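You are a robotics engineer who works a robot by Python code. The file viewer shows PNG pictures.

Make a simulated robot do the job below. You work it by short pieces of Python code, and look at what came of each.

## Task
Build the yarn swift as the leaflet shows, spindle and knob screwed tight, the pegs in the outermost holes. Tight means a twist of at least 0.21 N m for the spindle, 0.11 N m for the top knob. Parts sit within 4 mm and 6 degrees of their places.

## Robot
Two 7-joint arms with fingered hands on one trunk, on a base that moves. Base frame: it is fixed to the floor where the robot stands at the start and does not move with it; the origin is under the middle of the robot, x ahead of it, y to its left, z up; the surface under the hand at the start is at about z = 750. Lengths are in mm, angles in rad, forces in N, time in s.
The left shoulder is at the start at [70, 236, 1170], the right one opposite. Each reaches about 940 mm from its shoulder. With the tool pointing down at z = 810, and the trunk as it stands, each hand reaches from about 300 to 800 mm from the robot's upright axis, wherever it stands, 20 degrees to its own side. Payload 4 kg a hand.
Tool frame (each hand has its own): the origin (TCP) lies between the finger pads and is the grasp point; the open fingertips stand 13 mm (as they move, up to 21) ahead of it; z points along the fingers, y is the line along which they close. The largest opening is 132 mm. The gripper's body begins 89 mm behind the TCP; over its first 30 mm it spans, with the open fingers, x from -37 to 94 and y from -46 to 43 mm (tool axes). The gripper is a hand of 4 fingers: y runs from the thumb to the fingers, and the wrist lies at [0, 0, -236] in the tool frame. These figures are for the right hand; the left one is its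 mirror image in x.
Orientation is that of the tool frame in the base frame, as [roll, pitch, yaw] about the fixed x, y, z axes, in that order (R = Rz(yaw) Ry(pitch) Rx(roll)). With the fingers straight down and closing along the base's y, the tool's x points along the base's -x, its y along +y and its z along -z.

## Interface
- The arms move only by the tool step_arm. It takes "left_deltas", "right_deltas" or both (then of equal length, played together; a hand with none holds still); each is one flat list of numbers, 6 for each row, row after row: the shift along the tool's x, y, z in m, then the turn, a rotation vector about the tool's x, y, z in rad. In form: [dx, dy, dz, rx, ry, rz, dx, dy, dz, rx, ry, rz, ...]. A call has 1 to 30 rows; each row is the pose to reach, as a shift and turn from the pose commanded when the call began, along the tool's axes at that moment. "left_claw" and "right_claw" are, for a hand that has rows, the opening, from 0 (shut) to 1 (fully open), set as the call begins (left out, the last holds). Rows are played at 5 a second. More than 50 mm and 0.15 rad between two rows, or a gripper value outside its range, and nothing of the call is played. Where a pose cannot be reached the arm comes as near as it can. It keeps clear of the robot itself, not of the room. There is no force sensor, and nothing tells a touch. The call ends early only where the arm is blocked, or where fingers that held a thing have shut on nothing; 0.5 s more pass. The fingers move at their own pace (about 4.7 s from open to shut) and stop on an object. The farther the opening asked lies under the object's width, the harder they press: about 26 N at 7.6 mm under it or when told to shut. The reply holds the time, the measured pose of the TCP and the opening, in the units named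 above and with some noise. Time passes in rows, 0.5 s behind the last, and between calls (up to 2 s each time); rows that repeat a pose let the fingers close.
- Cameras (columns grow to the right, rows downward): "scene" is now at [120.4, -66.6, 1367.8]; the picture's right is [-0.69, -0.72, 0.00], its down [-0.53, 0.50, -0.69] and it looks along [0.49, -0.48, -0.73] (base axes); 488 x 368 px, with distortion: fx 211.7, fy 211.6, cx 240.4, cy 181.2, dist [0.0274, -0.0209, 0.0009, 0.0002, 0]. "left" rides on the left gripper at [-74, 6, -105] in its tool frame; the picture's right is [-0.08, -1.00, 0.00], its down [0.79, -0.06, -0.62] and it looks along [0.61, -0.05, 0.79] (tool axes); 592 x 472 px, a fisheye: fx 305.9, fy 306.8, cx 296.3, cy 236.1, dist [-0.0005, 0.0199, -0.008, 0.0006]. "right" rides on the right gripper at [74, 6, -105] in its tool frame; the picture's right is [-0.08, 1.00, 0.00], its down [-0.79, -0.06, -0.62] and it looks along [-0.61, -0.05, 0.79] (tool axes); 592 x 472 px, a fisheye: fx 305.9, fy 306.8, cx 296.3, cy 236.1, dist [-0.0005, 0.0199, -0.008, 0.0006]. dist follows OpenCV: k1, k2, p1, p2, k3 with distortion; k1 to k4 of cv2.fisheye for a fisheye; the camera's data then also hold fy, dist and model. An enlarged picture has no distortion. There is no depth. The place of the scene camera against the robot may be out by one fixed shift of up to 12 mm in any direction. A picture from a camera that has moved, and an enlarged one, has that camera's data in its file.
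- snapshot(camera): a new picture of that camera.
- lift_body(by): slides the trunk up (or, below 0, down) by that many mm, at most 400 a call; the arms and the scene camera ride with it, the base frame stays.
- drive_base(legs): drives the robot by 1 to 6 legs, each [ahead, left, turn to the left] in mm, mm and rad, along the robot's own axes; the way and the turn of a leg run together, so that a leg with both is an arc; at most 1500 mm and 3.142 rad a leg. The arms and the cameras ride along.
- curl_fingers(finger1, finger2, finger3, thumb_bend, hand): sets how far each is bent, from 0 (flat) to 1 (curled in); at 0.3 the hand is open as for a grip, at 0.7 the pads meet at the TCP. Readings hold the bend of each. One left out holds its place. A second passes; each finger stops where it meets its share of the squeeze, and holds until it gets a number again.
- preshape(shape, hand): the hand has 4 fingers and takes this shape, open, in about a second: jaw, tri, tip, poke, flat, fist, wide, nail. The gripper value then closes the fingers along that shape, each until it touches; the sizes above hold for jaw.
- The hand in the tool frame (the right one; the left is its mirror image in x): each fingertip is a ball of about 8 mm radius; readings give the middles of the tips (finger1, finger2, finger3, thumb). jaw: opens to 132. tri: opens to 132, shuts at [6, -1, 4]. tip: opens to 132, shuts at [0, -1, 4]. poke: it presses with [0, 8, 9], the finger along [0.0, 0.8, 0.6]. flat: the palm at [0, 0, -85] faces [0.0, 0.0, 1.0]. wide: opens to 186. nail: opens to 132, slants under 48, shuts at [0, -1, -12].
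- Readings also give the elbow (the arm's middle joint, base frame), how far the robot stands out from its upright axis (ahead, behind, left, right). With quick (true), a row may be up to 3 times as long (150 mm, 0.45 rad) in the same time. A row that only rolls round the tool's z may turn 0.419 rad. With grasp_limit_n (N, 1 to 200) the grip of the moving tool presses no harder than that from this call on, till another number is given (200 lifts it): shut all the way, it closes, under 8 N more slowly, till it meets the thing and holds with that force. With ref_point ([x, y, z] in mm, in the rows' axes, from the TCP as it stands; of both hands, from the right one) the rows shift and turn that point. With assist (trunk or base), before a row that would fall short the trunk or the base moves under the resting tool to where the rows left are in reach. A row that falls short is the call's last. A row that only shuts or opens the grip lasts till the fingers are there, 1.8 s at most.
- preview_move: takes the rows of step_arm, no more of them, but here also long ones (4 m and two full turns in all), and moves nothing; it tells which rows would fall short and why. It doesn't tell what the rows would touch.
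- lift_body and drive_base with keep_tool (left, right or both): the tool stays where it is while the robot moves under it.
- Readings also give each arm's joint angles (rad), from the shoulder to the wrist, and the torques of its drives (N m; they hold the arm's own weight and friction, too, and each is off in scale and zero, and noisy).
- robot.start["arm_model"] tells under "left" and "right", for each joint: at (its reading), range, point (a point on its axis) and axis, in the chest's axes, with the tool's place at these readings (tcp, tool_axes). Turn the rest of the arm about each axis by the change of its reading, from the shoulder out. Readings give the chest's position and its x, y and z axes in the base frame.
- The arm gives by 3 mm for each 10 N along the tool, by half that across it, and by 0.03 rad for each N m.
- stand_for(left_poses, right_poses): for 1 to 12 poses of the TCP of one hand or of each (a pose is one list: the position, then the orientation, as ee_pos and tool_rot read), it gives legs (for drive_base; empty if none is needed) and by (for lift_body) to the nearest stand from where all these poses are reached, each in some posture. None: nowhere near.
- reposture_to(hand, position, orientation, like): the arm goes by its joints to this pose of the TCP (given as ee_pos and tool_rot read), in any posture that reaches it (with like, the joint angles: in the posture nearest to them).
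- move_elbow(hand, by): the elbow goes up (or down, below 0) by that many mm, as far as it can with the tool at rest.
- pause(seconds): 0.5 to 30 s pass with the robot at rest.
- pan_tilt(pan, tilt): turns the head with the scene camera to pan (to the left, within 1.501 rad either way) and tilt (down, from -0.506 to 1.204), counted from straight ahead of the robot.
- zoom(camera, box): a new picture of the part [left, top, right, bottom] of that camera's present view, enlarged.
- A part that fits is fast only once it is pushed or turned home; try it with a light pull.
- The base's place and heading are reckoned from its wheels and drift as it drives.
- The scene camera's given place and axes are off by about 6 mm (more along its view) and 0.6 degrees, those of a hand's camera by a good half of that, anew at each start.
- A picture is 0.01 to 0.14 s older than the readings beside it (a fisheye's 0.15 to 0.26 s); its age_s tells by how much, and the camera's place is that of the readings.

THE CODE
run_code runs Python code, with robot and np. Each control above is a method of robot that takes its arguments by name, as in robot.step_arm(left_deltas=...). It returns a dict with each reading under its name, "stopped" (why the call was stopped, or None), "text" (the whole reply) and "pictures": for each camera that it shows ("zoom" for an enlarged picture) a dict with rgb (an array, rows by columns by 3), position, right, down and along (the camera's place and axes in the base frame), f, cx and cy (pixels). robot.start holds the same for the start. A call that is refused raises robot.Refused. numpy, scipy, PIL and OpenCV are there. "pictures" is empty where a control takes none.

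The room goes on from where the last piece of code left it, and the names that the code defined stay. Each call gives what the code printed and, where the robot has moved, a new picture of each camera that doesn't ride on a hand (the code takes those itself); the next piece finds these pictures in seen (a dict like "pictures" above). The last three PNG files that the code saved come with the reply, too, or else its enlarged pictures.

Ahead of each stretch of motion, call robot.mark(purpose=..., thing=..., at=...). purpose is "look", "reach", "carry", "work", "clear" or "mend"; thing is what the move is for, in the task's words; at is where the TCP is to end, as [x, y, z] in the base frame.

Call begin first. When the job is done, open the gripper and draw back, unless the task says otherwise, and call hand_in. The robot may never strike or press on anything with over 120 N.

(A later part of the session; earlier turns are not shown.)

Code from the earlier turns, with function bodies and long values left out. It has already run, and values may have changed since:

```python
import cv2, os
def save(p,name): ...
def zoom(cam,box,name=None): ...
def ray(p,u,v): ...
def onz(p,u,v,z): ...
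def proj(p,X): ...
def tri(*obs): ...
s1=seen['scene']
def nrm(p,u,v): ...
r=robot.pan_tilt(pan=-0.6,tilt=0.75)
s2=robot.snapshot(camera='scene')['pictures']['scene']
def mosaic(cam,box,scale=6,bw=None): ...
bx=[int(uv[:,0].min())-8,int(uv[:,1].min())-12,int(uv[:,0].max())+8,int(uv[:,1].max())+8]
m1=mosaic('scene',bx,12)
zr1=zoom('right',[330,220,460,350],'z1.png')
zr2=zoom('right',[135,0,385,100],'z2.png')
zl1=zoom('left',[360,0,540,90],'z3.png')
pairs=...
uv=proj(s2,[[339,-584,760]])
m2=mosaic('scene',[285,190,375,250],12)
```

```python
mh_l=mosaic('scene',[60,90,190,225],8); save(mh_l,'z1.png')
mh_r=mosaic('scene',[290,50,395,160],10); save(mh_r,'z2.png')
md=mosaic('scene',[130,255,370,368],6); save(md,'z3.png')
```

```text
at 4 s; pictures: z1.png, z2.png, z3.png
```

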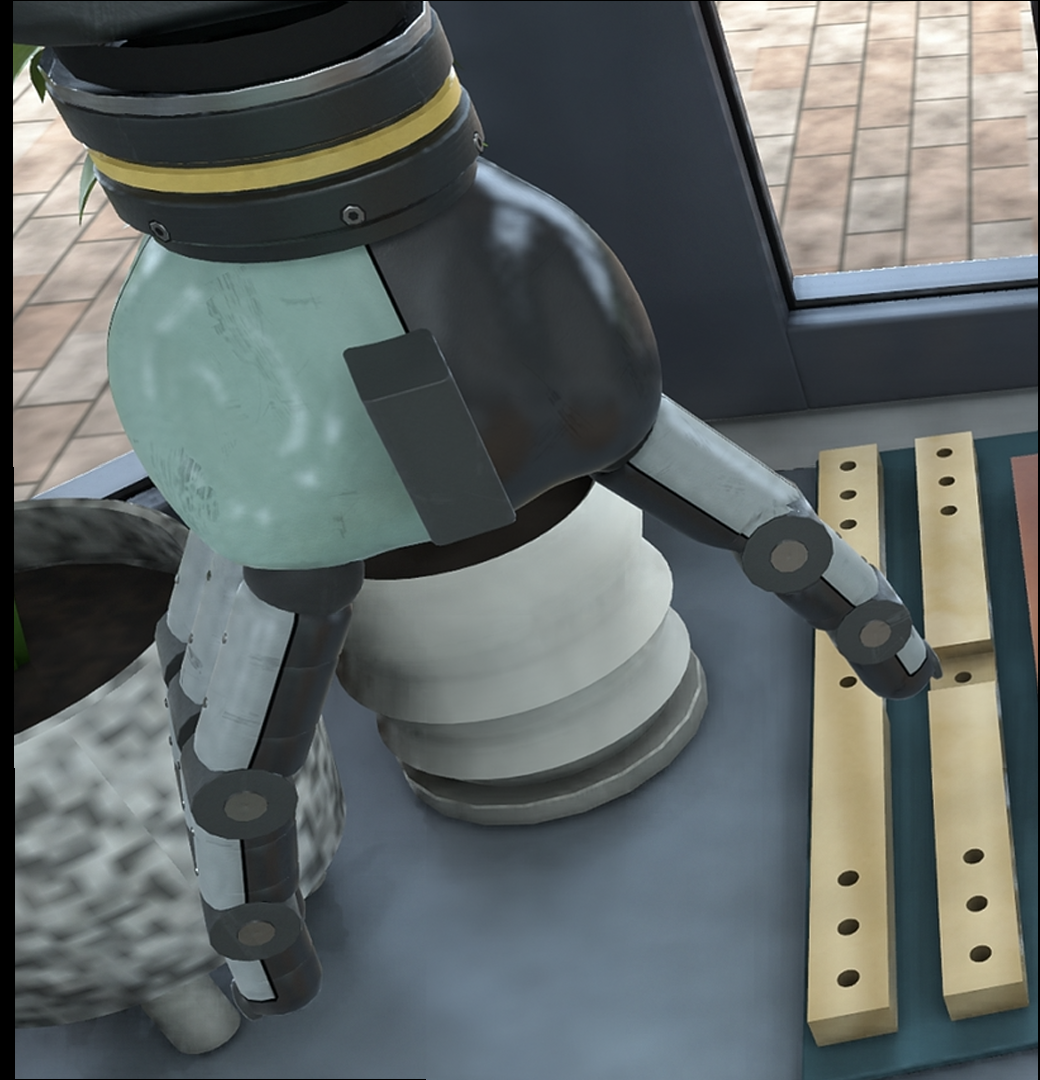

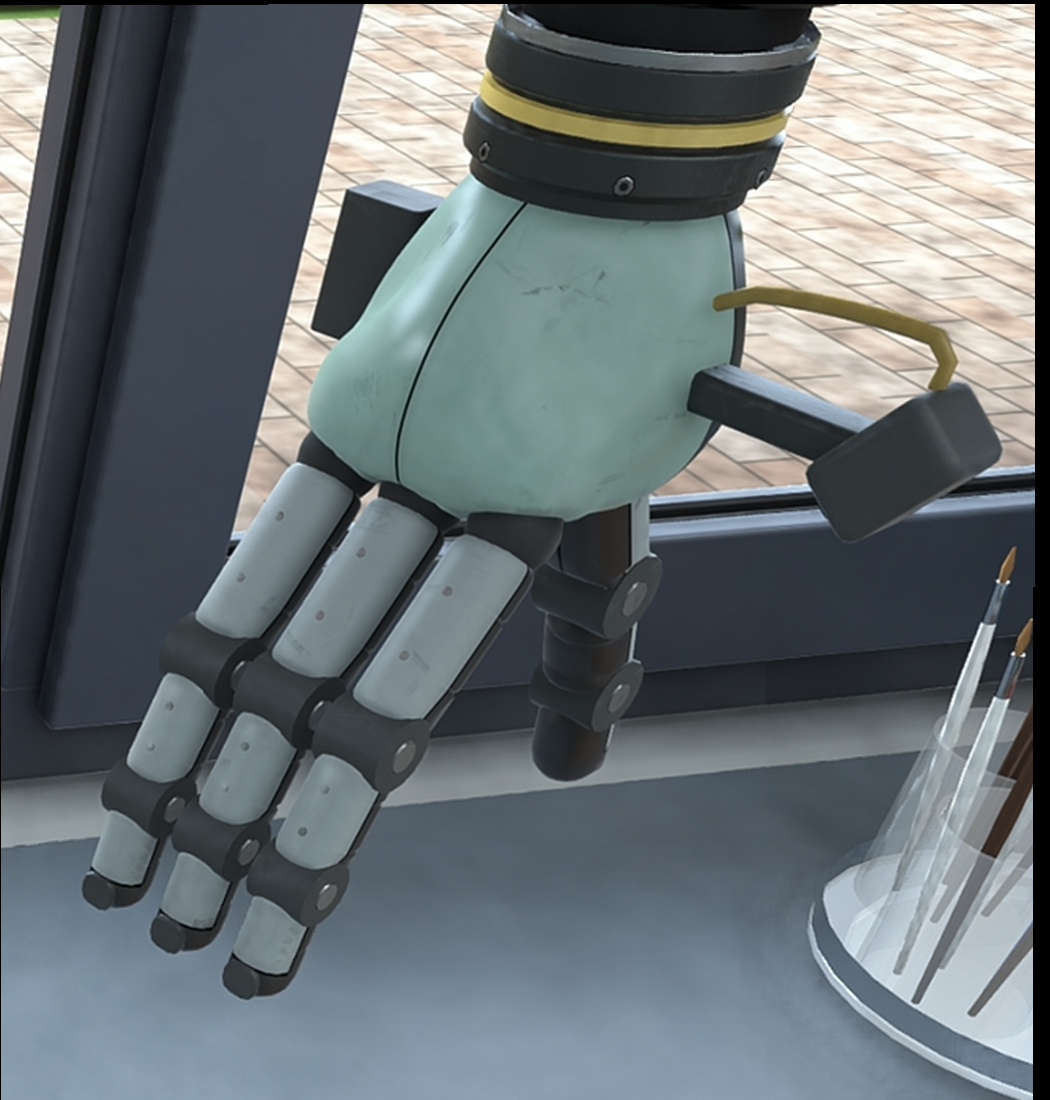

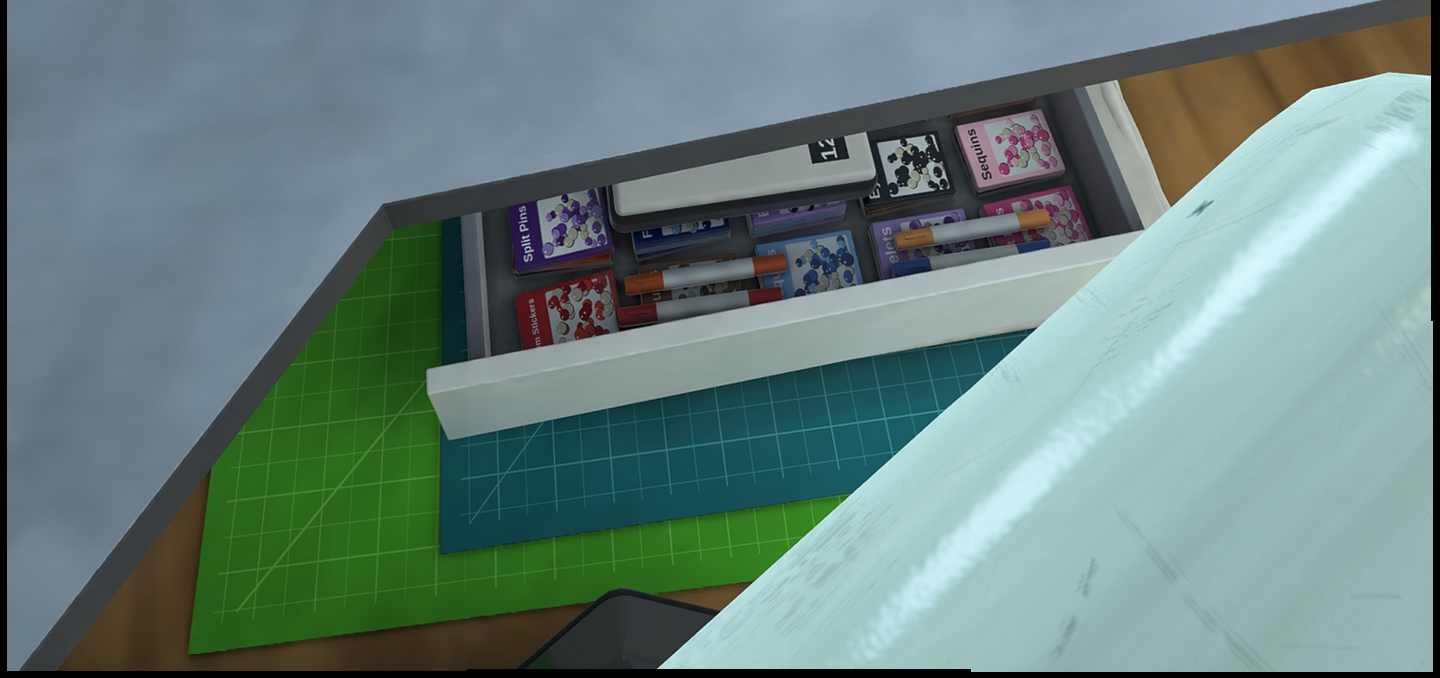

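```python
for n,(u,v,z) in dict(gmatFL=(189,654,0),gmatF=(750,581,0),tealFL=(441,553,0),tealF=(845,495,0),drawerFLb=(448,439,0),drawerFRb=(1035,329,0),drawerTop=(427,371,100),base1=(620,590,100),base2=(620,590,200),base3=(620,590,300),corner=(385,204,750),edgeR=(1380,0,750),edgeL=(22,668,750)).items():
    print(n,onz(md,u,v,z))
l0=robot.snapshot(camera='left')['pictures']['left']; r0=robot.snapshot(camera='right')['pictures']['right']
zb=zoom('left',[180,130,380,400],'z1.png')
for n,(u,v) in dict(a=(208,187),b=(208,205),c=(240,232),d=(346,178),e=(340,210),f=(305,232),corner=(307,155)).items():
    print(n,onz(l0,u,v,150),onz(l0,u,v,300),onz(l0,u,v,750))
print(robot.stand_for(left_poses=[[1000,-400,775,3.14,0,2.8],[900,-320,780,3.14,0,2.8]]))
print(robot.stand_for(right_poses=[[1000,-400,775,3.14,0,2.8],[900,-320,780,3.14,0,2.8]]))
print(robot.stand_for(right_poses=[[1000,-400,775,3.14,0,2.8],[900,-320,780,3.14,0,2.8],[330,-570,800,3.14,0,3.14]]))
```

```text
gmatFL [470.86 184.19   0.  ]
gmatF [ 248.12 -225.56    0.  ]
tealFL [413.26 -17.41   0.  ]
tealF [ 248.39 -331.11    0.  ]
drawerFLb [483.62 -60.5    0.  ]
drawerFRb [ 245.41 -566.21    0.  ]
drawerTop [512.9  -68.13 100.  ]
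base1 [ 292.86 -125.66  100.  ]
base2 [ 280.31 -120.25  200.  ]
base3 [ 267.76 -114.85  300.  ]
corner [390.79 -76.73 750.  ]
edgeR [ 189.84 -549.89  750.  ]
edgeL [317.48 105.13 750.  ]
a [-33.2  264.85 150.  ] [ 52.76 220.6  300.  ] [310.63  87.88 750.  ]
b [-117.9   271.94  150.  ] [-19.63 226.66 300.  ] [275.16  90.85 750.  ]
c [-247.32  141.85  150.  ] [-130.24  115.48  300.  ] [220.97  36.37 750.  ]
d [  43.49 -267.89  150.  ] [ 118.3  -234.71  300.  ] [ 342.74 -135.19  750.  ]
e [-102.98 -267.44  150.  ] [  -6.88 -234.33  300.  ] [ 281.41 -135.    750.  ]
f [-225.8  -136.19  150.  ] [-111.85 -122.15  300.  ] [229.98 -80.04 750.  ]
corner [ 124.01 -110.93  150.  ] [ 187.12 -100.57  300.  ] [376.45 -69.47 750.  ]
{'stopped': None, 'text': 'legs: None\nby: None', 'legs': None, 'by': None, 'pictures': {}}
{'stopped': None, 'text': 'legs: None\nby: None', 'legs': None, 'by': None, 'pictures': {}}
{'stopped': None, 'text': 'legs: None\nby: None', 'legs': None, 'by': None, 'pictures': {}}
at 4 s; pictures: scene, z1.png
```

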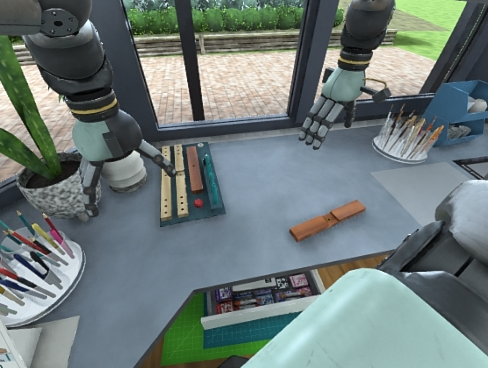

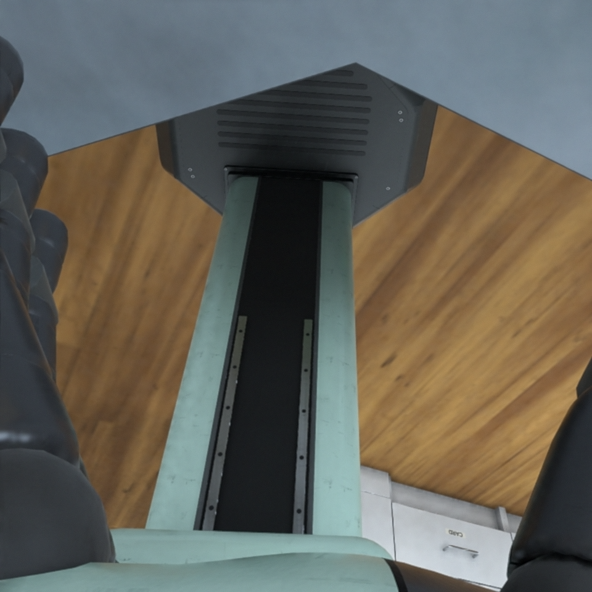

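```python
from scipy.spatial.transform import Rotation as Rot
from scipy.optimize import least_squares
np.set_printoptions(precision=4,suppress=True,linewidth=160)
q=robot.snapshot(camera='left'); print(q['text'], q.keys())
def E(rpy): return Rot.from_euler('xyz',rpy).as_matrix()
for h in ('left','right'):
  for i in range(3):
    q=robot.snapshot(camera=h); p=q['pictures'][h]
    st=q if h+'_ee_pos' in q else r
    T=np.array(st[h+'_ee_pos']);R=E(st[h+'_tool_rot'])
    print(h,T,st[h+'_tool_rot'],p['position'],R.T@(p['position']-T),R.T@p['right'],R.T@p['along'])
for P in ([800,-300,800],[850,-300,800],[900,-320,800],[950,-380,800]):
    print(P,robot.stand_for(right_poses=[P+[3.14,0,2.8]])['text'].replace('\n',' '),robot.stand_for(left_poses=[P+[3.14,0,2.8]])['text'].replace('\n',' '))
```

```text
taken dict_keys(['stopped', 'text', 'taken', 'pictures'])
left [ 482.2  -43.5 1076. ] [3.14, -0.004, 3.141] [ 558.3  -39.6 1182.2] [ -75.6723    4.1147 -106.4971] [-0.0778 -0.997  -0.0008] [ 0.613  -0.0484  0.7886]
left [ 482.2  -43.5 1076. ] [3.14, -0.004, 3.141] [ 558.3  -39.6 1182.2] [ -75.6723    4.1147 -106.4971] [-0.0778 -0.997  -0.0008] [ 0.613  -0.0484  0.7886]
left [ 482.2  -43.5 1076. ] [3.14, -0.004, 3.141] [ 558.3  -39.6 1182.2] [ -75.6723    4.1147 -106.4971] [-0.0778 -0.997  -0.0008] [ 0.613  -0.0484  0.7886]
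right [ 395.6 -509.8 1087.1] [3.14, -0.002, 3.141] [ 319.8 -504.  1192. ] [  76.0131    5.9219 -104.7389] [-0.0768  0.997   0.    ] [-0.6142 -0.0474  0.7877]
right [ 395.6 -509.8 1087.1] [3.14, -0.002, 3.141] [ 319.8 -504.  1192. ] [  76.0131    5.9219 -104.7389] [-0.0768  0.997   0.    ] [-0.6142 -0.0474  0.7877]
right [ 395.6 -509.8 1087.1] [3.14, -0.002, 3.141] [ 319.8 -504.  1192. ] [  76.0131    5.9219 -104.7389] [-0.0768  0.997   0.    ] [-0.6142 -0.0474  0.7877]
[800, -300, 800] legs: [[75.0, -75.0, 0.0], [0.0, 0.0, 0.524]] by: 0.0 legs: [[75.0, -75.0, 0.0], [0.0, 0.0, -1.047]] by: -100.0
[850, -300, 800] legs: [[75.0, -75.0, 0.0], [0.0, 0.0, 1.047]] by: -100.0 legs: [[75.0, -75.0, 0.0], [0.0, 0.0, -1.571]] by: -100.0
[900, -320, 800] legs: [[75.0, -75.0, 0.0], [0.0, 0.0, 1.047]] by: -100.0 legs: [[75.0, -75.0, 0.0], [0.0, 0.0, -1.571]] by: -100.0
[950, -380, 800] legs: None by: None legs: None by: None
at 4 s; pictures: scene
```

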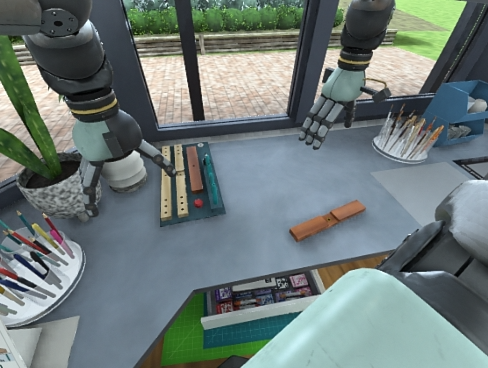

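```python
np.set_printoptions(precision=2,suppress=True,linewidth=160)
for p in (m1,m2,md,mh_l,mh_r,s2): p['cam']='scene'
for p in (zr1,zr2,r0): p['cam']='right'
for p in (zl1,zb,l0): p['cam']='left'
zl2=zoom('left',[470,165,590,255],'z1.png'); zl2['cam']='left'
zr3=zoom('right',[420,130,500,210],'z2.png'); zr3['cam']='right'
zr4=zoom('right',[80,190,190,330],'z3.png'); zr4['cam']='right'
st0=r
def tips(st,h): 
    return np.array(st[h+'_ee_pos'])+np.array(st[h+'_fingertips'])@E(st[h+'_tool_rot']).T
print(proj(mh_l,tips(st0,'left')),proj(mh_r,tips(st0,'right')))
print(proj(zr3,tips(st0,'right')),proj(zr4,tips(st0,'right')),zr3['f'],zr4['f'])
```

```text
[[ 233.17  915.14]
 [ 249.73  979.51]
 [ 261.96 1049.94]
 [ 886.52  723.26]] [[ 256.86 1016.65]
 [ 182.84  969.66]
 [ 113.63  927.47]
 [ 564.69  791.63]]
[[  287.72   293.22]
 [  209.72   548.34]
 [  149.15   747.3 ]
 [-1476.43   662.56]] [[1599.1   -81.83]
 [1544.85   95.58]
 [1502.74  233.95]
 [ 372.25  175.02]] 1507.4 1048.3
at 4 s; pictures: z1.png, z2.png, z3.png
```

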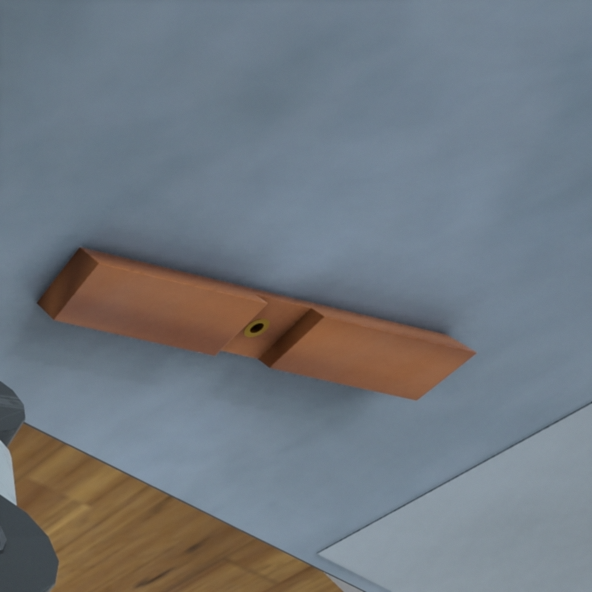

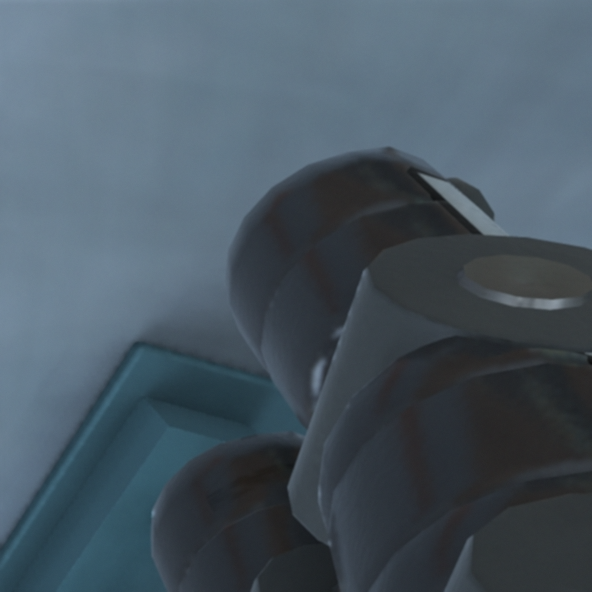

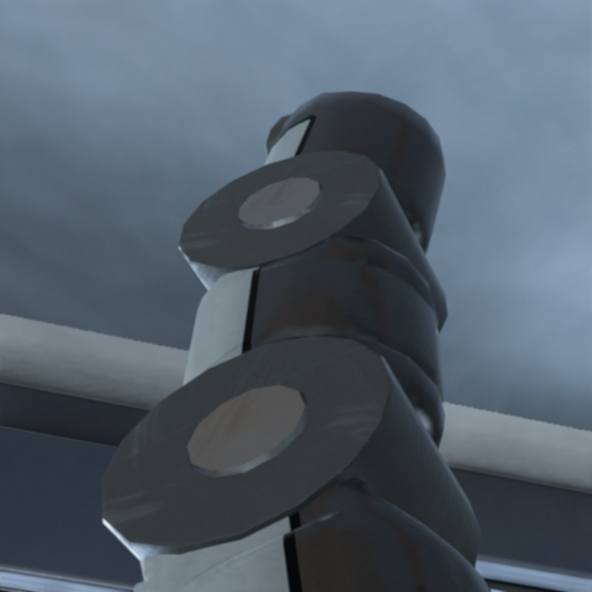

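```python
CAL={'scene':np.zeros(6),'left':np.zeros(6),'right':np.zeros(6)}
def Rcam(p):
    R=np.array([p['right'],p['down'],p['along']],float).T
    U,_,Vt=np.linalg.svd(R); return U@Vt
def cor(p,cal=None):
    c=(cal or CAL)[p['cam']]
    R=Rcam(p); R2=R@Rot.from_rotvec(c[3:]).as_matrix()
    q=dict(p); q['position']=np.array(p['position'])+R@c[:3]; q['right'],q['down'],q['along']=R2.T
    return q
pairs.update({
'F1 hole':[(m2,520,349),(zr2,311.5,297),(zl2,257,328)],
'F1 a':[(m2,59,457),(zr2,538,362),(zl2,98,264)],
'F1 b':[(m2,154,584),(zr2,554,276),(zl2,55,319)],
'F1 c':[(m2,852,112),(zr2,74,318),(zl2,476,353)],
'F1 d':[(m2,964,210),(zr2,52,225),(zl2,418,400)],
'F1 a bot':[(m2,46,499),(zl2,81,247)],
'F1 b bot':[(m2,138,625),(zl2,37,302)],
'F1 n1':[(m2,419,300),(zr2,345,344),(zl2,268,302)],
'F1 n2':[(m2,522,414),(zr2,346.5,256),(zl2,216,354)],
'F1 n3':[(m2,540,248),(zr2,274,337),(zl2,323,315)],
'F1 n4':[(m2,645,357),(zr2,271,248),(zl2,271,367)],
})
pairs['matB'].append((zr3,135,342))
TL=tips(st0,'left');TR=tips(st0,'right')
known=[(mh_l,897,664,TL[3],5),(mh_l,278,977,TL[2],6),(mh_r,568,745,TR[3],4),(mh_r,259,960,TR[0],5),(mh_r,187,917,TR[1],5),(mh_r,118,873,TR[2],5),(zr3,345,265,TR[0],15),(zr4,362,168,TR[3],8)]
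names=list(pairs)
def res(x):
    cal={'scene':x[:6],'left':x[6:12],'right':x[12:18]}; X=x[18:].reshape(-1,3); out=[]; cache={}
    def C(p):
        if id(p) not in cache: cache[id(p)]=cor(p,cal)
        return cache[id(p)]
    for n,Xi in zip(names,X):
        for p,u,v in pairs[n]:
            sg=(2.0 if p['cam']=='scene' else 1.2)*(3 if ('peg' in n or 'mat' in n or 'spindle' in n or 'rack' in n) else 1)
            out+=list((proj(C(p),Xi)[0]-[u,v])/sg)
    for p,u,v,Xi,sg in known: out+=list((proj(C(p),Xi)[0]-[u,v])/sg)
    out+=list(x[:6]/[9,9,10,.008,.008,.008])+list(x[6:12]/[2.5,2.5,4,.005,.005,.005])+list(x[12:18]/[2.5,2.5,4,.005,.005,.005])
    return np.array(out)
x0=np.r_[np.zeros(18),np.concatenate([tri(*pairs[n])[0] for n in names])]
sol=least_squares(res,x0,x_scale=np.r_[[1,1,1,.001,.001,.001]*3,np.ones(len(x0)-18)],loss='soft_l1')
x=sol.x; CAL={'scene':x[:6],'left':x[6:12],'right':x[12:18]}
for k,v in CAL.items(): print(k,v[:3],np.degrees(v[3:]))
P0=dict(zip(names,x[18:].reshape(-1,3)))
for n in names: print(n,P0[n],tri(*[(cor(p),u,v) for p,u,v in pairs[n]])[1])
print(sol.cost)
```

```text
scene [-2.67 10.81 -3.14] [-0.45  0.15 -0.37]
left [-1.26  1.06 -3.65] [-0.05  0.01  0.09]
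right [-1.18  0.36  4.61] [-0.13 -0.02 -0.07]
washer [ 985.12 -392.31  758.44] [0.19, 0.19]
spindle top [ 816.58 -342.65  828.27] [0.5, 0.5]
peg4 top [ 749.59 -318.89  870.32] [0.09, 0.09]
peg3 top [ 699.24 -299.92  869.84] [0.37, 0.37]
peg2 top [ 646.61 -281.35  870.29] [0.4, 0.4]
peg1 top [ 594.79 -262.01  870.36] [0.29, 0.29]
A1 h1 [1013.74 -286.85  771.83] [0.02, 0.02]
A1 h2 [ 984.82 -276.59  772.15] [0.05, 0.05]
A1 h3 [ 956.96 -266.35  771.69] [0.04, 0.04]
A2 h1 [1032.81 -232.99  771.87] [0.13, 0.13]
A2 h2 [1004.81 -222.85  771.73] [0.06, 0.06]
A2 h3 [ 976.15 -212.46  771.9 ] [0.03, 0.03]
A1 h4 [ 689.95 -170.    774.35] [0.11, 0.11]
A1 h5 [ 661.8  -159.6   774.29] [0.05, 0.05]
A1 h6 [ 633.75 -149.58  774.05] [0.06, 0.06]
A2 h5 [ 681.23 -106.23  774.28] [0.1, 0.1]
knob [ 632.48 -209.15  778.22] [0.19, 0.19]
matB [ 547.27 -276.78  750.7 ] [0.85, 0.52, 0.5]
matC [ 997.76 -439.69  753.07] [0.36, 0.36]
F2 far r [ 963.04 -357.3   776.76] [0.09, 0.09]
F2 near r bot [ 680.73 -254.17  757.56] [0.29, 0.29]
F2 near r top [ 681.68 -254.53  776.93] [0.28, 0.28]
rack nl [ 575.95 -233.91  776.73] [0.49, 0.49]
F1 hole [ 318.89 -557.6   760.91] [0.29, 0.25, 0.1]
F1 a [ 363.14 -412.63  771.63] [0.46, 0.67, 0.61]
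F1 b [ 320.36 -406.77  770.63] [0.11, 0.38, 0.47]
F1 c [ 317.16 -708.65  771.44] [0.02, 0.48, 0.47]
F1 d [ 274.5  -702.38  771.4 ] [0.2, 0.26, 0.43]
F1 a bot [ 363.64 -413.61  749.76] [0.14, 0.14]
F1 b bot [ 320.77 -406.92  748.93] [0.07, 0.07]
F1 n1 [ 344.2  -539.03  770.56] [0.11, 0.18, 0.08]
F1 n2 [ 301.28 -532.43  770.06] [0.19, 0.24, 0.4]
F1 n3 [ 336.98 -584.5   769.59] [0.48, 0.23, 0.66]
F1 n4 [ 294.17 -576.94  770.87] [0.19, 0.18, 0.36]
8.625794854605068
at 4 s; pictures: none, as the robot has not moved
```

```python
AM=robot.start['arm_model']
def fk(h,q):
    m=AM[h]; R=np.eye(3); t=np.zeros(3); pts=[];axs=[]
    for a,pt,ax,qi in zip(m['at'],m['point'],m['axis'],q):
        ax=np.array(ax)/np.linalg.norm(ax); pt=np.array(pt)
        pts.append(R@pt+t); axs.append(R@ax)
        th=qi-a; K=np.array([[0,-ax[2],ax[1]],[ax[2],0,-ax[0]],[-ax[1],ax[0],0]]); Ri=np.eye(3)+np.sin(th)*K+(1-np.cos(th))*K@K
        t=R@(pt-Ri@pt)+t; R=R@Ri
    return R@np.array(m['tcp'])+t, R@np.array(m['tool_axes']).T, np.array(pts), np.array(axs)
def Rz(a): return Rot.from_euler('z',a,degrees=True).as_matrix()
def Ry(a): return Rot.from_euler('y',a,degrees=True).as_matrix()
def Rx(a): return Rot.from_euler('x',a,degrees=True).as_matrix()
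D0=np.diag([-1.,1,-1])
def ori(phi,tilt=0,side=0):
    "tool -x points to heading phi; tilt>0 leans the fingers toward heading phi"
    return Rz(phi)@Ry(-tilt)@Rx(side)@D0
def ik(h,P,R,stand,q0,it=60):
    Rc=Rz(stand[2]); c=np.array([stand[0],stand[1],1169+stand[3]])
    Pc=Rc.T@(np.array(P)-c); Rt=Rc.T@R; q=np.array(q0,float); lo,hi=np.array(AM[h]['range']).T
    for i in range(it):
        t,Rr,pts,axs=fk(h,q)
        e=np.r_[(Pc-t)/300,Rot.from_matrix(Rt@Rr.T).as_rotvec()]
        if np.linalg.norm(e)<1e-3: break
        J=np.vstack([np.cross(axs,t-pts).T/300,axs.T])
        dq=J.T@np.linalg.solve(J@J.T+1e-3*np.eye(6),e)
        free=~(((q<=lo+1e-6)&(dq<0))|((q>=hi-1e-6)&(dq>0))); J=J*free
        dq=J.T@np.linalg.solve(J@J.T+1e-3*np.eye(6),e)
        q=np.clip(q+dq*min(1,0.4/max(1e-9,np.abs(dq).max())),lo,hi)
    return q,np.linalg.norm(e),Rc@pts[3]+c
rng=np.random.default_rng(0)
def best(h,P,R,stand,n=14):
    lo,hi=np.array(AM[h]['range']).T; b=(-1,None,None)
    for i in range(n):
        q,e,el=ik(h,P,R,stand,lo+(hi-lo)*(0.15+0.7*rng.random(7)))
        if e<2e-3:
            mg=np.minimum(q-lo,hi-q).min()
            if mg>b[0]: b=(round(mg,2),q,el)
    return b
T={'F2 pick':([773,-265,773],ori(-20)),'F2 put':([260,-549,770],ori(-9)),'spin pick':([817,-343,800],ori(-20)),'spin put':([319,-558,796],ori(-99)),
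'washer20':([985,-392,758],ori(-22,20)),'washer12':([985,-392,758],ori(-22,12)),'A1 pick':([777,-201,772],ori(-20)),'A2 pick':([796,-148,772],ori(-20)),'knob':([632,-209,775],ori(-20)),
'peg1':([595,-262,855],ori(-20)),'pegN':([350,-358,900],ori(-80)),'pegF':([288,-758,900],ori(-80))}
for stand in ([75,-75,-70,-30],[75,-75,-80,-30]):
    print(stand)
    for k,(P,R) in T.items(): print('  ',k,*best('left',P,R,stand))
    print('   hold',*best('right',[190,-538,768],ori(-9,40),stand))
for n,(u,v) in dict(chair=(80,325),chair2=(75,262)).items(): print(n,onz(l0,u,v,50),onz(l0,u,v,480))
print('drawers',onz(s1,226,345,0),onz(s1,207,341,700),onz(s1,207,365,300))
```

```text
[75, -75, -70, -30]
   F2 pick 0.19 [ 2.15  0.4   2.37  1.68  0.49  0.44 -1.22] [ 560.77 -259.26 1291.14]
   F2 put 0.09 [ 2.06 -0.08 -2.48  1.67 -0.59  0.41 -0.35] [ 384.35 -369.55 1279.18]
   spin pick 0.19 [-0.87  2.37 -0.11  1.36 -0.48  0.67 -1.71] [ 622.61 -168.86 1274.05]
   spin put 0.36 [ 1.85  0.23 -2.09  1.6  -1.11  0.26 -2.29] [ 486.23 -352.8  1220.27]
   washer20 0.67 [ 0.82  0.58  0.46  0.72  0.16 -1.34  1.53] [ 588.69 -200.97  968.11]
   washer12 -1 None None
   A1 pick 0.48 [-0.38  2.09 -0.43  1.74 -0.67  0.35 -1.95] [ 640.32  -30.88 1277.6 ]
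   A2 pick 0.54 [ 0.06  1.91 -0.68  1.68 -0.92  0.27 -2.2 ] [ 641.34   40.4  1238.09]
   knob 0.31 [-0.15  2.02 -0.42  2.2  -0.85  0.05 -1.69] [ 637.39    6.69 1272.19]
   peg1 0.14 [ 2.13 -0.26  2.04  2.27  0.99  0.23 -1.08] [ 365.35 -357.01 1310.42]
   pegN 0.05 [ 1.97  0.72 -1.74  2.41 -1.42  0.28 -1.63] [ 604.08 -230.96 1244.77]
   pegF 0.05 [ 1.47 -0.35  0.    0.18 -0.44 -1.66  2.18] [ 321.38 -405.24 1137.51]
   hold 0.4 [ 0.65  0.81 -0.89  2.12 -1.05 -0.46 -0.29] [-283.42 -459.59  948.01]
[75, -75, -80, -30]
   F2 pick 0.38 [ 0.37  1.83 -0.85  1.67 -1.08  0.2  -2.1 ] [ 656.29  -35.23 1209.16]
   F2 put 0.03 [ 1.54  0.44 -1.7   1.72 -1.43 -0.05 -0.63] [ 496.13 -400.59 1124.81]
   spin pick 0.5 [ 1.95  0.48  2.05  1.38  0.97  0.45 -0.87] [ 551.07 -342.8  1235.88]
   spin put -1 None None
   washer20 0.68 [ 0.75  0.66  0.73  0.77  0.65 -1.33  0.96] [ 580.26 -253.73  964.46]
   washer12 0.54 [ 0.75  0.84  0.63  0.58 -0.22 -1.43  1.81] [ 616.11 -218.63  996.98]
   A1 pick 0.57 [ 2.09  0.58  2.    1.77  0.79  0.29 -1.32] [ 574.66 -303.41 1263.82]
   A2 pick 0.63 [ 2.17  0.71  1.93  1.73  0.75  0.33 -1.45] [ 601.43 -261.8  1267.47]
   knob 0.27 [ 0.9   2.   -1.34  2.24 -1.11 -0.03 -1.83] [ 629.67   42.7  1216.4 ]
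   peg1 0.16 [ 0.29  2.17 -0.66  2.36 -0.96  0.2  -1.53] [ 608.6   -19.42 1318.99]
   pegN -1 None None
   pegF 0.05 [ 1.52 -0.11  0.08  0.08 -1.24 -1.66  2.92] [ 344.12 -447.23 1152.34]
   hold 0.48 [ 0.9   0.64 -1.17  1.98 -0.99 -0.39 -0.3 ] [-284.4  -449.78  967.79]
chair [-1388.43  1588.56    50.  ] [-649.08  970.2   480.  ]
chair2 [-641.34 1254.37   50.  ] [-185.73  762.93  480.  ]
drawers [448.23 277.59   0.  ] [280.4  207.86 700.  ] [293.34 262.45 300.  ]
at 4 s; pictures: none, as the robot has not moved
```

```python
def ikc(h,P,R,stand,q0,it=120):
    Rc=Rz(stand[2]); c=np.array([stand[0],stand[1],1169+stand[3]])
    Pc=Rc.T@(np.array(P)-c); Rt=Rc.T@R; q=np.array(q0,float); lo,hi=np.array(AM[h]['range']).T
    for i in range(it):
        t,Rr,pts,axs=fk(h,q)
        e=np.r_[(Pc-t)/300,Rot.from_matrix(Rt@Rr.T).as_rotvec()]
        J=np.vstack([np.cross(axs,t-pts).T/300,axs.T]); Jp=J.T@np.linalg.inv(J@J.T+1e-3*np.eye(6))
        g=(np.exp(-(q-lo)/0.3)-np.exp(-(hi-q)/0.3))*(0.5 if i<it-12 else 0); g[3]=0
        dq=Jp@e+(np.eye(7)-Jp@J)@g
        q=np.clip(q+dq*min(1,0.3/max(1e-9,np.abs(dq).max())),lo,hi)
    return q,np.linalg.norm(e),Rc@pts[3]+c
def mg(h,q):
    lo,hi=np.array(AM[h]['range']).T; return round(float(np.minimum(q-lo,hi-q).min()),2)
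qn=[0.7,0.6,0,1.4,0,-1.0,0.8]
T.update({'pegE':([519,-589,900],ori(-80)),'pegW':([119,-527,900],ori(-100)),'washer30':([985,-392,758],ori(-22,30)),'F2 up':([773,-265,920],ori(-20))})
for stand in ([75,-75,-60,100],[75,-75,-75,100],[75,-75,-90,100],[75,-75,-75,200],[50,-120,-70,150]):
    print(stand)
    for k,(P,R) in T.items():
        q,e,el=ikc('left',P,R,stand,qn); print('  %-10s'%k,mg('left',q) if e<3e-3 else 'X %.0f'%(e*300),q,el.round())
    q,e,el=ikc('right',[190,-538,768],ori(-9,40),stand,[.7,.7,-.9,2,-1,-.4,-.3]); print('   hold',mg('right',q),round(e*300),q,el.round())
```

```text
[75, -75, -60, 100]
  F2 pick    0.22 [ 0.34  0.23  0.44  1.38  0.22 -1.79  1.57] [464. -90. 963.]
  F2 put     0.15 [ 0.44 -0.25 -0.77  1.22  0.77 -1.77  2.5 ] [ 302. -210.  981.]
  spin pick  0.3 [ 0.63  0.29  0.3   1.02  0.3  -1.71  1.56] [ 517. -150. 1020.]
  spin put   0.19 [ 0.45 -0.21 -0.56  1.32  0.3  -1.82  1.19] [ 323. -205.  977.]
  washer20   X 41 [ 0.87  0.45  0.24  0.42 -0.02 -1.01  1.78] [ 597. -174. 1143.]
  washer12   X 68 [ 0.89  0.47  0.27  0.42 -0.02 -1.16  1.75] [ 603. -169. 1150.]
  A1 pick    0.19 [ 0.25  0.23  0.57  1.48  0.19 -1.82  1.47] [451. -62. 952.]
  A2 pick    0.19 [ 0.23  0.25  0.69  1.48  0.16 -1.82  1.38] [456. -47. 952.]
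  knob       0.09 [-0.06  0.11  0.34  1.92  0.35 -1.92  1.6 ] [359.   2. 924.]
  peg1       X 55 [ 0.04  0.14  0.21  2.07  0.23 -2.01  1.86] [383. -25. 927.]
  pegN       X 123 [ 0.14  0.09 -0.53  2.24  0.21 -2.01  1.59] [365. -72. 929.]
  pegF       X 130 [ 1.11 -0.4  -0.23  0.44 -0.   -1.58  1.79] [ 349. -355. 1206.]
  pegE       0.08 [ 0.77 -0.1  -0.23  1.15  0.26 -1.93  1.22] [ 409. -261. 1042.]
  pegW       X 24 [ 0.46 -0.39 -0.92  1.46  0.32 -2.01  1.56] [ 258. -228. 1000.]
  washer30   X 13 [ 0.83  0.44  0.19  0.44 -0.02 -0.82  1.84] [ 588. -177. 1127.]
  F2 up      X 56 [ 0.46  0.3   0.44  1.61  0.08 -2.01  1.68] [ 499. -106.  988.]
   hold 0.53 0 [ 0.52  1.02 -1.22  1.98 -0.42 -0.4  -0.57] [-281. -488. 1098.]
[75, -75, -75, 100]
  F2 pick    0.17 [ 0.17  0.26  0.84  1.53  0.16 -1.83  1.51] [ 449. -123.  947.]
  F2 put     0.12 [ 0.35  0.01 -0.67  1.51  0.8  -1.88  2.59] [ 341. -222.  952.]
  spin pick  0.21 [ 0.38  0.4   0.69  1.25  0.17 -1.8   1.58] [ 505. -173.  987.]
  spin put   0.1 [ 0.31 -0.01 -0.38  1.6   0.31 -1.91  1.22] [ 341. -212.  948.]
  washer20   X 7 [ 0.93  0.75  0.44  0.07  0.01 -0.84  1.65] [ 603. -211. 1112.]
  washer12   X 45 [ 0.95  0.8   0.44  0.03  0.   -0.98  1.64] [ 606. -200. 1108.]
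  A1 pick    0.16 [ 0.11  0.24  0.98  1.59  0.14 -1.85  1.4 ] [ 438. -102.  941.]
  A2 pick    0.17 [ 0.09  0.26  1.11  1.56  0.11 -1.84  1.3 ] [447. -91. 944.]
  knob       0.08 [-0.19  0.02  0.72  2.03  0.4  -1.93  1.44] [337. -32. 924.]
  peg1       X 61 [-0.13  0.09  0.59  2.21  0.26 -2.01  1.74] [364. -48. 924.]
  pegN       X 133 [-0.03  0.24 -0.33  2.44  0.31 -2.01  1.61] [398. -79. 929.]
  pegF       0.16 [ 1.12 -0.24 -0.09  0.47 -0.47 -1.62  2.21] [ 322. -407. 1152.]
  pegE       X 22 [ 0.57  0.1   0.01  1.48  0.16 -2.01  1.28] [ 411. -276.  996.]
  pegW       X 59 [ 0.41 -0.2  -0.75  1.71  0.25 -2.01  1.69] [ 275. -252.  970.]
  washer30   0.63 [ 0.59  0.54  0.71  0.66  0.11 -0.91  1.51] [ 557. -201. 1043.]
  F2 up      X 79 [ 0.27  0.37  0.84  1.76  0.05 -2.01  1.59] [ 492. -142.  972.]
   hold 0.71 0 [ 0.81  0.72 -1.44  1.8  -0.55 -0.35 -0.56] [-280. -453. 1080.]
[75, -75, -90, 100]
  F2 pick    0.16 [ 0.05  0.27  1.27  1.57  0.1  -1.85  1.42] [ 433. -169.  943.]
  F2 put     0.07 [ 0.18  0.2  -0.47  1.76  0.78 -1.94  2.68] [ 366. -232.  936.]
  spin pick  0.18 [ 0.18  0.45  1.11  1.35  0.11 -1.83  1.52] [ 489. -209.  976.]
  spin put   0.05 [ 0.12  0.1  -0.12  1.83  0.3  -1.96  1.24] [ 343. -217.  930.]
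  washer20   0.44 [ 0.49  0.8   1.12  0.48  0.23 -1.02  1.25] [ 582. -259. 1080.]
  washer12   X 31 [ 0.61  1.05  0.88  0.03 -0.01 -0.97  1.55] [ 605. -239. 1106.]
  A1 pick    0.16 [ 0.01  0.25  1.41  1.61  0.09 -1.85  1.29] [ 427. -152.  940.]
  A2 pick    0.17 [-0.01  0.29  1.53  1.55  0.09 -1.84  1.17] [ 442. -139.  945.]
  knob       0.09 [-0.17 -0.1   1.19  2.06  0.34 -1.92  1.28] [305. -96. 923.]
  peg1       X 61 [-0.19 -0.03  1.02  2.28  0.27 -2.01  1.56] [330. -91. 924.]
  pegN       X 93 [-0.32  0.32 -0.06  2.51  0.43 -2.01  1.57] [420. -69. 945.]
  pegF       0.09 [ 0.79 -0.   -0.12  1.11  0.24 -1.91  1.6 ] [ 307. -411. 1048.]
  pegE       X 57 [ 0.39  0.22  0.35  1.72  0.1  -2.01  1.26] [ 397. -297.  968.]
  pegW       X 91 [ 0.31 -0.04 -0.55  1.95  0.2  -2.01  1.78] [ 283. -273.  947.]
  washer30   0.78 [ 0.34  0.61  1.19  0.81  0.11 -0.97  1.36] [ 537. -242. 1021.]
  F2 up      X 86 [ 0.11  0.42  1.28  1.8   0.02 -2.01  1.47] [ 481. -184.  966.]
   hold 0.81 0 [ 0.95  0.41 -1.57  1.59 -0.63 -0.25 -0.59] [-267. -412. 1077.]
[75, -75, -75, 200]
  F2 pick    0.45 [ 0.2   0.23  0.85  1.25  0.28 -1.55  1.37] [ 442. -135. 1047.]
  F2 put     0.24 [ 0.26 -0.17 -0.46  1.23  0.76 -1.53  2.45] [ 283. -210. 1048.]
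  spin pick  0.51 [ 0.43  0.37  0.71  0.95  0.37 -1.5   1.38] [ 500. -190. 1091.]
  spin put   0.34 [ 0.25 -0.07 -0.28  1.37  0.1  -1.63  1.34] [ 321. -198. 1042.]
  washer20   X 65 [ 0.77  0.72  0.54  0.03  0.   -0.69  1.66] [ 581. -187. 1162.]
  washer12   X 98 [ 0.77  0.75  0.55  0.03  0.   -0.85  1.65] [ 588. -181. 1169.]
  A1 pick    0.44 [ 0.13  0.21  0.99  1.32  0.28 -1.57  1.25] [ 432. -113. 1040.]
  A2 pick    0.45 [ 0.12  0.24  1.1   1.29  0.28 -1.56  1.13] [ 443. -102. 1043.]
  knob       0.33 [-0.13 -0.07  0.76  1.77  0.5  -1.64  1.27] [ 313.  -59. 1021.]
  peg1       0.14 [-0.21  0.04  0.51  2.    0.46 -1.87  1.59] [ 338.  -28. 1024.]
  pegN       0.03 [-0.21  0.24 -0.34  2.23  0.37 -1.98  1.53] [ 379.  -20. 1030.]
  pegF       X 14 [ 1.16 -0.29 -0.12  0.11  0.   -1.29  1.79] [ 305. -391. 1217.]
  pegE       0.18 [ 0.49  0.07  0.02  1.32  0.23 -1.82  1.21] [ 397. -257. 1079.]
  pegW       0.1 [ 0.31 -0.16 -0.78  1.55  0.34 -1.91  1.61] [ 279. -219. 1053.]
  washer30   X 36 [ 0.74  0.68  0.51  0.04  0.   -0.48  1.7 ] [ 571. -189. 1152.]
  F2 up      0.05 [ 0.19  0.28  0.85  1.62  0.11 -1.96  1.55] [ 458. -126. 1052.]
   hold 1.0 0 [ 0.61  0.6  -1.37  1.51 -0.43 -0.26 -0.83] [-252. -417. 1125.]
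[50, -120, -70, 150]
  F2 pick    0.33 [ 0.21  0.27  0.81  1.34  0.22 -1.68  1.38] [ 434. -148. 1002.]
  F2 put     0.26 [ 0.24 -0.02 -0.66  1.49  0.8  -1.75  2.49] [ 307. -212.  988.]
  spin pick  0.37 [ 0.44  0.39  0.64  1.05  0.3  -1.63  1.4 ] [ 491. -198. 1046.]
  spin put   0.21 [ 0.21 -0.01 -0.4   1.58  0.32 -1.8   1.15] [ 315. -204.  986.]
  washer20   X 51 [ 0.87  0.72  0.48  0.03  0.   -0.76  1.59] [ 572. -206. 1132.]
  washer12   X 85 [ 0.88  0.75  0.47  0.04  0.   -0.92  1.6 ] [ 578. -199. 1138.]
  A1 pick    0.31 [ 0.15  0.26  0.95  1.39  0.2  -1.69  1.28] [ 426. -127.  996.]
  A2 pick    0.33 [ 0.14  0.3   1.06  1.35  0.19 -1.68  1.17] [ 439. -114. 1001.]
  knob       0.22 [-0.14  0.    0.74  1.87  0.44 -1.78  1.28] [308. -72. 972.]
  peg1       X 2 [-0.16  0.07  0.56  2.09  0.34 -2.01  1.58] [325. -61. 974.]
  pegN       X 48 [-0.2   0.27 -0.32  2.39  0.35 -2.01  1.48] [360. -38. 982.]
  pegF       0.13 [ 0.91 -0.27 -0.18  0.71 -0.29 -1.65  2.01] [ 301. -401. 1140.]
  pegE       0.04 [ 0.49  0.08 -0.02  1.46  0.21 -1.97  1.18] [ 388. -273. 1029.]
  pegW       X 24 [ 0.28 -0.13 -0.84  1.77  0.27 -2.01  1.65] [ 272. -235.  998.]
  washer30   X 19 [ 0.84  0.69  0.49  0.03  0.   -0.55  1.6 ] [ 563. -209. 1122.]
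  F2 up      X 20 [ 0.26  0.34  0.82  1.63  0.07 -2.01  1.51] [ 462. -152. 1016.]
   hold 0.72 0 [ 0.55  0.71 -1.33  1.8  -0.42 -0.46 -0.72] [-286. -478. 1084.]
at 4 s; pictures: none, as the robot has not moved
```

```python
from scipy.spatial.transform import Slerp
ST=st0
CMD={h:[np.array(ST[h+'_ee_pos'],float),E(ST[h+'_tool_rot'])] for h in ('left','right')}
def rows(h,poses):
    P0_,R0_=CMD[h]; out=[]
    for P,R in poses:
        out+=list(R0_.T@(np.array(P)-P0_)/1000)+list(Rot.from_matrix(R0_.T@R).as_rotvec())
    return [float(a) for a in out]
def prev_from(h,poses,stand):
    Rc=Rz(stand[2]); c=np.array([stand[0],stand[1],stand[3]])
    ps=[(Rc.T@(np.array(P)-c),Rc.T@R) for P,R in poses]
    return robot.preview_move(**{h+'_deltas':rows(h,ps)})
def up(k,d=130): return (np.array(T[k][0])+[0,0,d],T[k][1])
seq=[up('F2 pick'),T['F2 pick'],up('F2 pick'),up('F2 put'),T['F2 put'],up('F2 put'),up('spin pick'),T['spin pick'],up('spin put',60),T['spin put'],up('washer20'),T['washer20']]
for stand in ([75,-75,-70,-50],[75,-75,-65,-120]):
    q=prev_from('left',seq,stand); print(stand,q['text'])
qu=ST['left_joint angles']
for stand in ([75,-75,-65,-120],[75,-75,-55,-150],[75,-75,-75,-150]):
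    print(stand)
    for k,(P,R) in T.items():
        q,e,el=ikc('left',P,R,stand,qu); print('  %-10s'%k,mg('left',q) if e<3e-3 else 'X %.0f'%(e*300),q,el.round())
```

```text
[75, -75, -70, -50] left hand would fall short: row 1, 2, 3, 4, 7 (row 1: joint 3, 5 at its end (1 is at the shoulder); short by 169.0 mm and 0.227 rad; another posture of the arm reaches the last pose; with assist the robot looks for a place from which the rows are in reach)
left fingertips at the last pose, as now bent (base frame): [[570.0, 813.0, 811.0], [556.0, 797.0, 803.0], [541.0, 781.0, 795.0], [667.0, 696.0, 805.0]]
[75, -75, -65, -120] left hand would fall short: row 1, 2, 3, 4, 7, 11, 12 (row 1: joint 3, 5 at its end (1 is at the shoulder); short by 122.0 mm and 0.175 rad; another posture of the arm reaches the last pose; with assist the robot looks for a place from which the rows are in reach)
left fingertips at the last pose, as now bent (base frame): [[639.0, 761.0, 882.0], [623.0, 746.0, 874.0], [607.0, 731.0, 866.0], [725.0, 636.0, 875.0]]
[75, -75, -65, -120]
  F2 pick    X 6 [ 2.18  1.26 -2.26  1.52 -1.47  0.18 -2.15] [ 661.   -5. 1106.]
  F2 put     0.4 [ 2.02  0.   -2.09  1.58 -1.06  0.45 -0.59] [ 430. -335. 1187.]
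  spin pick  0.06 [ 2.07  0.93 -2.32  1.09 -1.41  0.41 -2.28] [ 647. -111. 1137.]
  spin put   0.41 [ 2.09  0.09 -2.15  1.56 -1.05  0.52 -2.28] [ 455. -315. 1206.]
  washer20   0.07 [ 1.64  0.64 -2.5   0.27 -0.94  0.66 -2.4 ] [ 616. -218. 1045.]
  washer12   X 219 [ 1.6   0.62 -2.57  0.11 -0.29  1.26 -1.73] [ 613. -221. 1033.]
  A1 pick    X 75 [ 2.16  1.46 -2.09  1.6  -1.47  0.06 -2.24] [ 655.   54. 1071.]
  A2 pick    0.46 [-0.14  2.11 -0.39  1.72 -0.96  0.45 -2.14] [ 617.   47. 1211.]
  knob       X 104 [ 1.86  1.53 -1.7   2.17 -1.47  0.1  -1.72] [ 651.   72. 1057.]
  peg1       X 16 [ 2.71  1.19 -2.51  2.19 -1.47  0.38 -1.53] [ 641.   21. 1170.]
  pegN       0.21 [ 2.47  0.56 -2.01  2.3  -1.13  0.61 -1.69] [ 551. -151. 1282.]
  pegF       X 161 [ 1.83 -0.4  -2.57  0.1  -0.01  1.66 -1.38] [ 329. -370. 1146.]
  pegE       0.13 [ 2.19  0.16 -2.43  1.12 -1.18  0.87 -2.55] [ 476. -287. 1232.]
  pegW       0.15 [ 2.37 -0.25 -1.98  1.5  -0.97  0.81 -1.91] [ 316. -299. 1277.]
  washer30   0.48 [ 1.7   0.96 -1.97  0.81 -0.99 -0.06 -2.5 ] [ 656. -122. 1067.]
  F2 up      X 93 [ 2.67  1.02 -2.57  1.45 -1.47  0.49 -2.22] [ 626.  -15. 1212.]
[75, -75, -55, -150]
  F2 pick    0.1 [ 2.13  0.92 -2.29  1.4  -1.37  0.37 -2.13] [ 640.  -12. 1124.]
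  F2 put     0.18 [ 2.08 -0.23 -2.06  1.38 -1.06  0.6  -0.7 ] [ 393. -297. 1168.]
  spin pick  0.1 [ 2.    0.56 -2.41  0.85 -1.37  0.66 -2.33] [ 609. -134. 1124.]
  spin put   0.24 [ 2.14 -0.16 -2.16  1.36 -1.01  0.69 -2.36] [ 410. -281. 1188.]
  washer20   X 200 [ 1.67  0.38 -2.57  0.2  -0.45  1.08 -1.83] [ 591. -198. 1027.]
  washer12   X 271 [ 1.75  0.48 -2.57  0.31 -0.04  1.25 -1.47] [ 591. -197. 1012.]
  A1 pick    0.02 [ 2.21  1.1  -2.3   1.52 -1.45  0.28 -2.19] [ 642.   50. 1109.]
  A2 pick    X 10 [ 2.31  1.2  -2.38  1.51 -1.47  0.25 -2.31] [ 637.   88. 1099.]
  knob       0.02 [ 2.31  1.16 -2.26  2.07 -1.45  0.25 -1.7 ] [ 637.   75. 1114.]
  peg1       0.08 [ 2.49  0.91 -2.3   2.04 -1.39  0.49 -1.56] [ 611.   27. 1191.]
  pegN       0.39 [ 2.49  0.37 -1.97  2.13 -1.07  0.7  -1.81] [ 510. -111. 1278.]
  pegF       X 144 [ 1.91 -0.4  -2.57  0.14 -0.01  1.61 -1.38] [ 364. -316. 1140.]
  pegE       X 43 [ 2.17 -0.19 -2.57  0.82 -1.01  1.21 -2.55] [ 409. -280. 1190.]
  pegW       X 23 [ 2.49 -0.4  -1.98  1.32 -0.87  0.99 -1.97] [ 288. -247. 1258.]
  washer30   0.41 [ 1.69  0.54 -2.11  0.45 -0.98  0.19 -2.51] [ 615. -158. 1040.]
  F2 up      X 6 [ 2.45  0.7  -2.57  1.27 -1.47  0.7  -2.26] [ 592.  -33. 1217.]
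[75, -75, -75, -150]
  F2 pick    0.38 [-0.03  2.1  -0.38  1.71 -1.09  0.46 -2.02] [ 627.  -30. 1181.]
  F2 put     0.39 [ 2.12  0.24 -2.12  1.77 -1.07  0.44 -0.49] [ 453. -355. 1185.]
  spin pick  X 27 [ 2.45  1.18 -2.57  1.21 -1.47  0.33 -2.3 ] [ 657. -106. 1113.]
  spin put   0.37 [ 2.18  0.33 -2.17  1.74 -1.1   0.5  -2.21] [ 482. -331. 1198.]
  washer20   0.29 [ 1.85  1.05 -2.16  0.55 -1.18  0.22 -2.65] [ 650. -191. 1055.]
  washer12   X 154 [ 1.75  0.81 -2.57  0.23 -0.9   1.07 -2.34] [ 620. -259. 1038.]
  A1 pick    0.35 [ 0.13  2.22 -0.7   1.81 -0.91  0.5  -2.05] [ 602.   -1. 1213.]
  A2 pick    0.31 [ 0.23  2.25 -0.88  1.78 -0.86  0.53 -2.16] [ 591.   21. 1217.]
  knob       0.21 [ 0.38  2.24 -0.66  2.3  -1.01  0.33 -1.7 ] [ 583.   46. 1215.]
  peg1       X 343 [ 2.25  1.55 -1.33  2.35 -1.47  0.6  -1.62] [ 663.  -13. 1049.]
  pegN       0.11 [ 2.6   0.77 -2.01  2.41 -1.26  0.71 -1.64] [ 576. -165. 1242.]
  pegF       X 174 [ 2.11 -0.3  -2.57  0.61 -0.52  1.46 -1.8 ] [ 284. -393. 1165.]
  pegE       0.13 [ 2.32  0.43 -2.44  1.3  -1.3   0.77 -2.56] [ 509. -290. 1223.]
  pegW       0.35 [ 2.42 -0.05 -2.01  1.64 -1.    0.81 -1.83] [ 338. -319. 1271.]
  washer30   0.36 [ 1.8   1.3  -1.86  0.98 -1.11 -0.21 -2.57] [ 669. -109. 1037.]
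  F2 up      X 445 [ 2.97  1.29 -2.12  1.25 -1.47  0.02 -2.29] [ 647.  -27. 1134.]
at 4 s; pictures: scene
```

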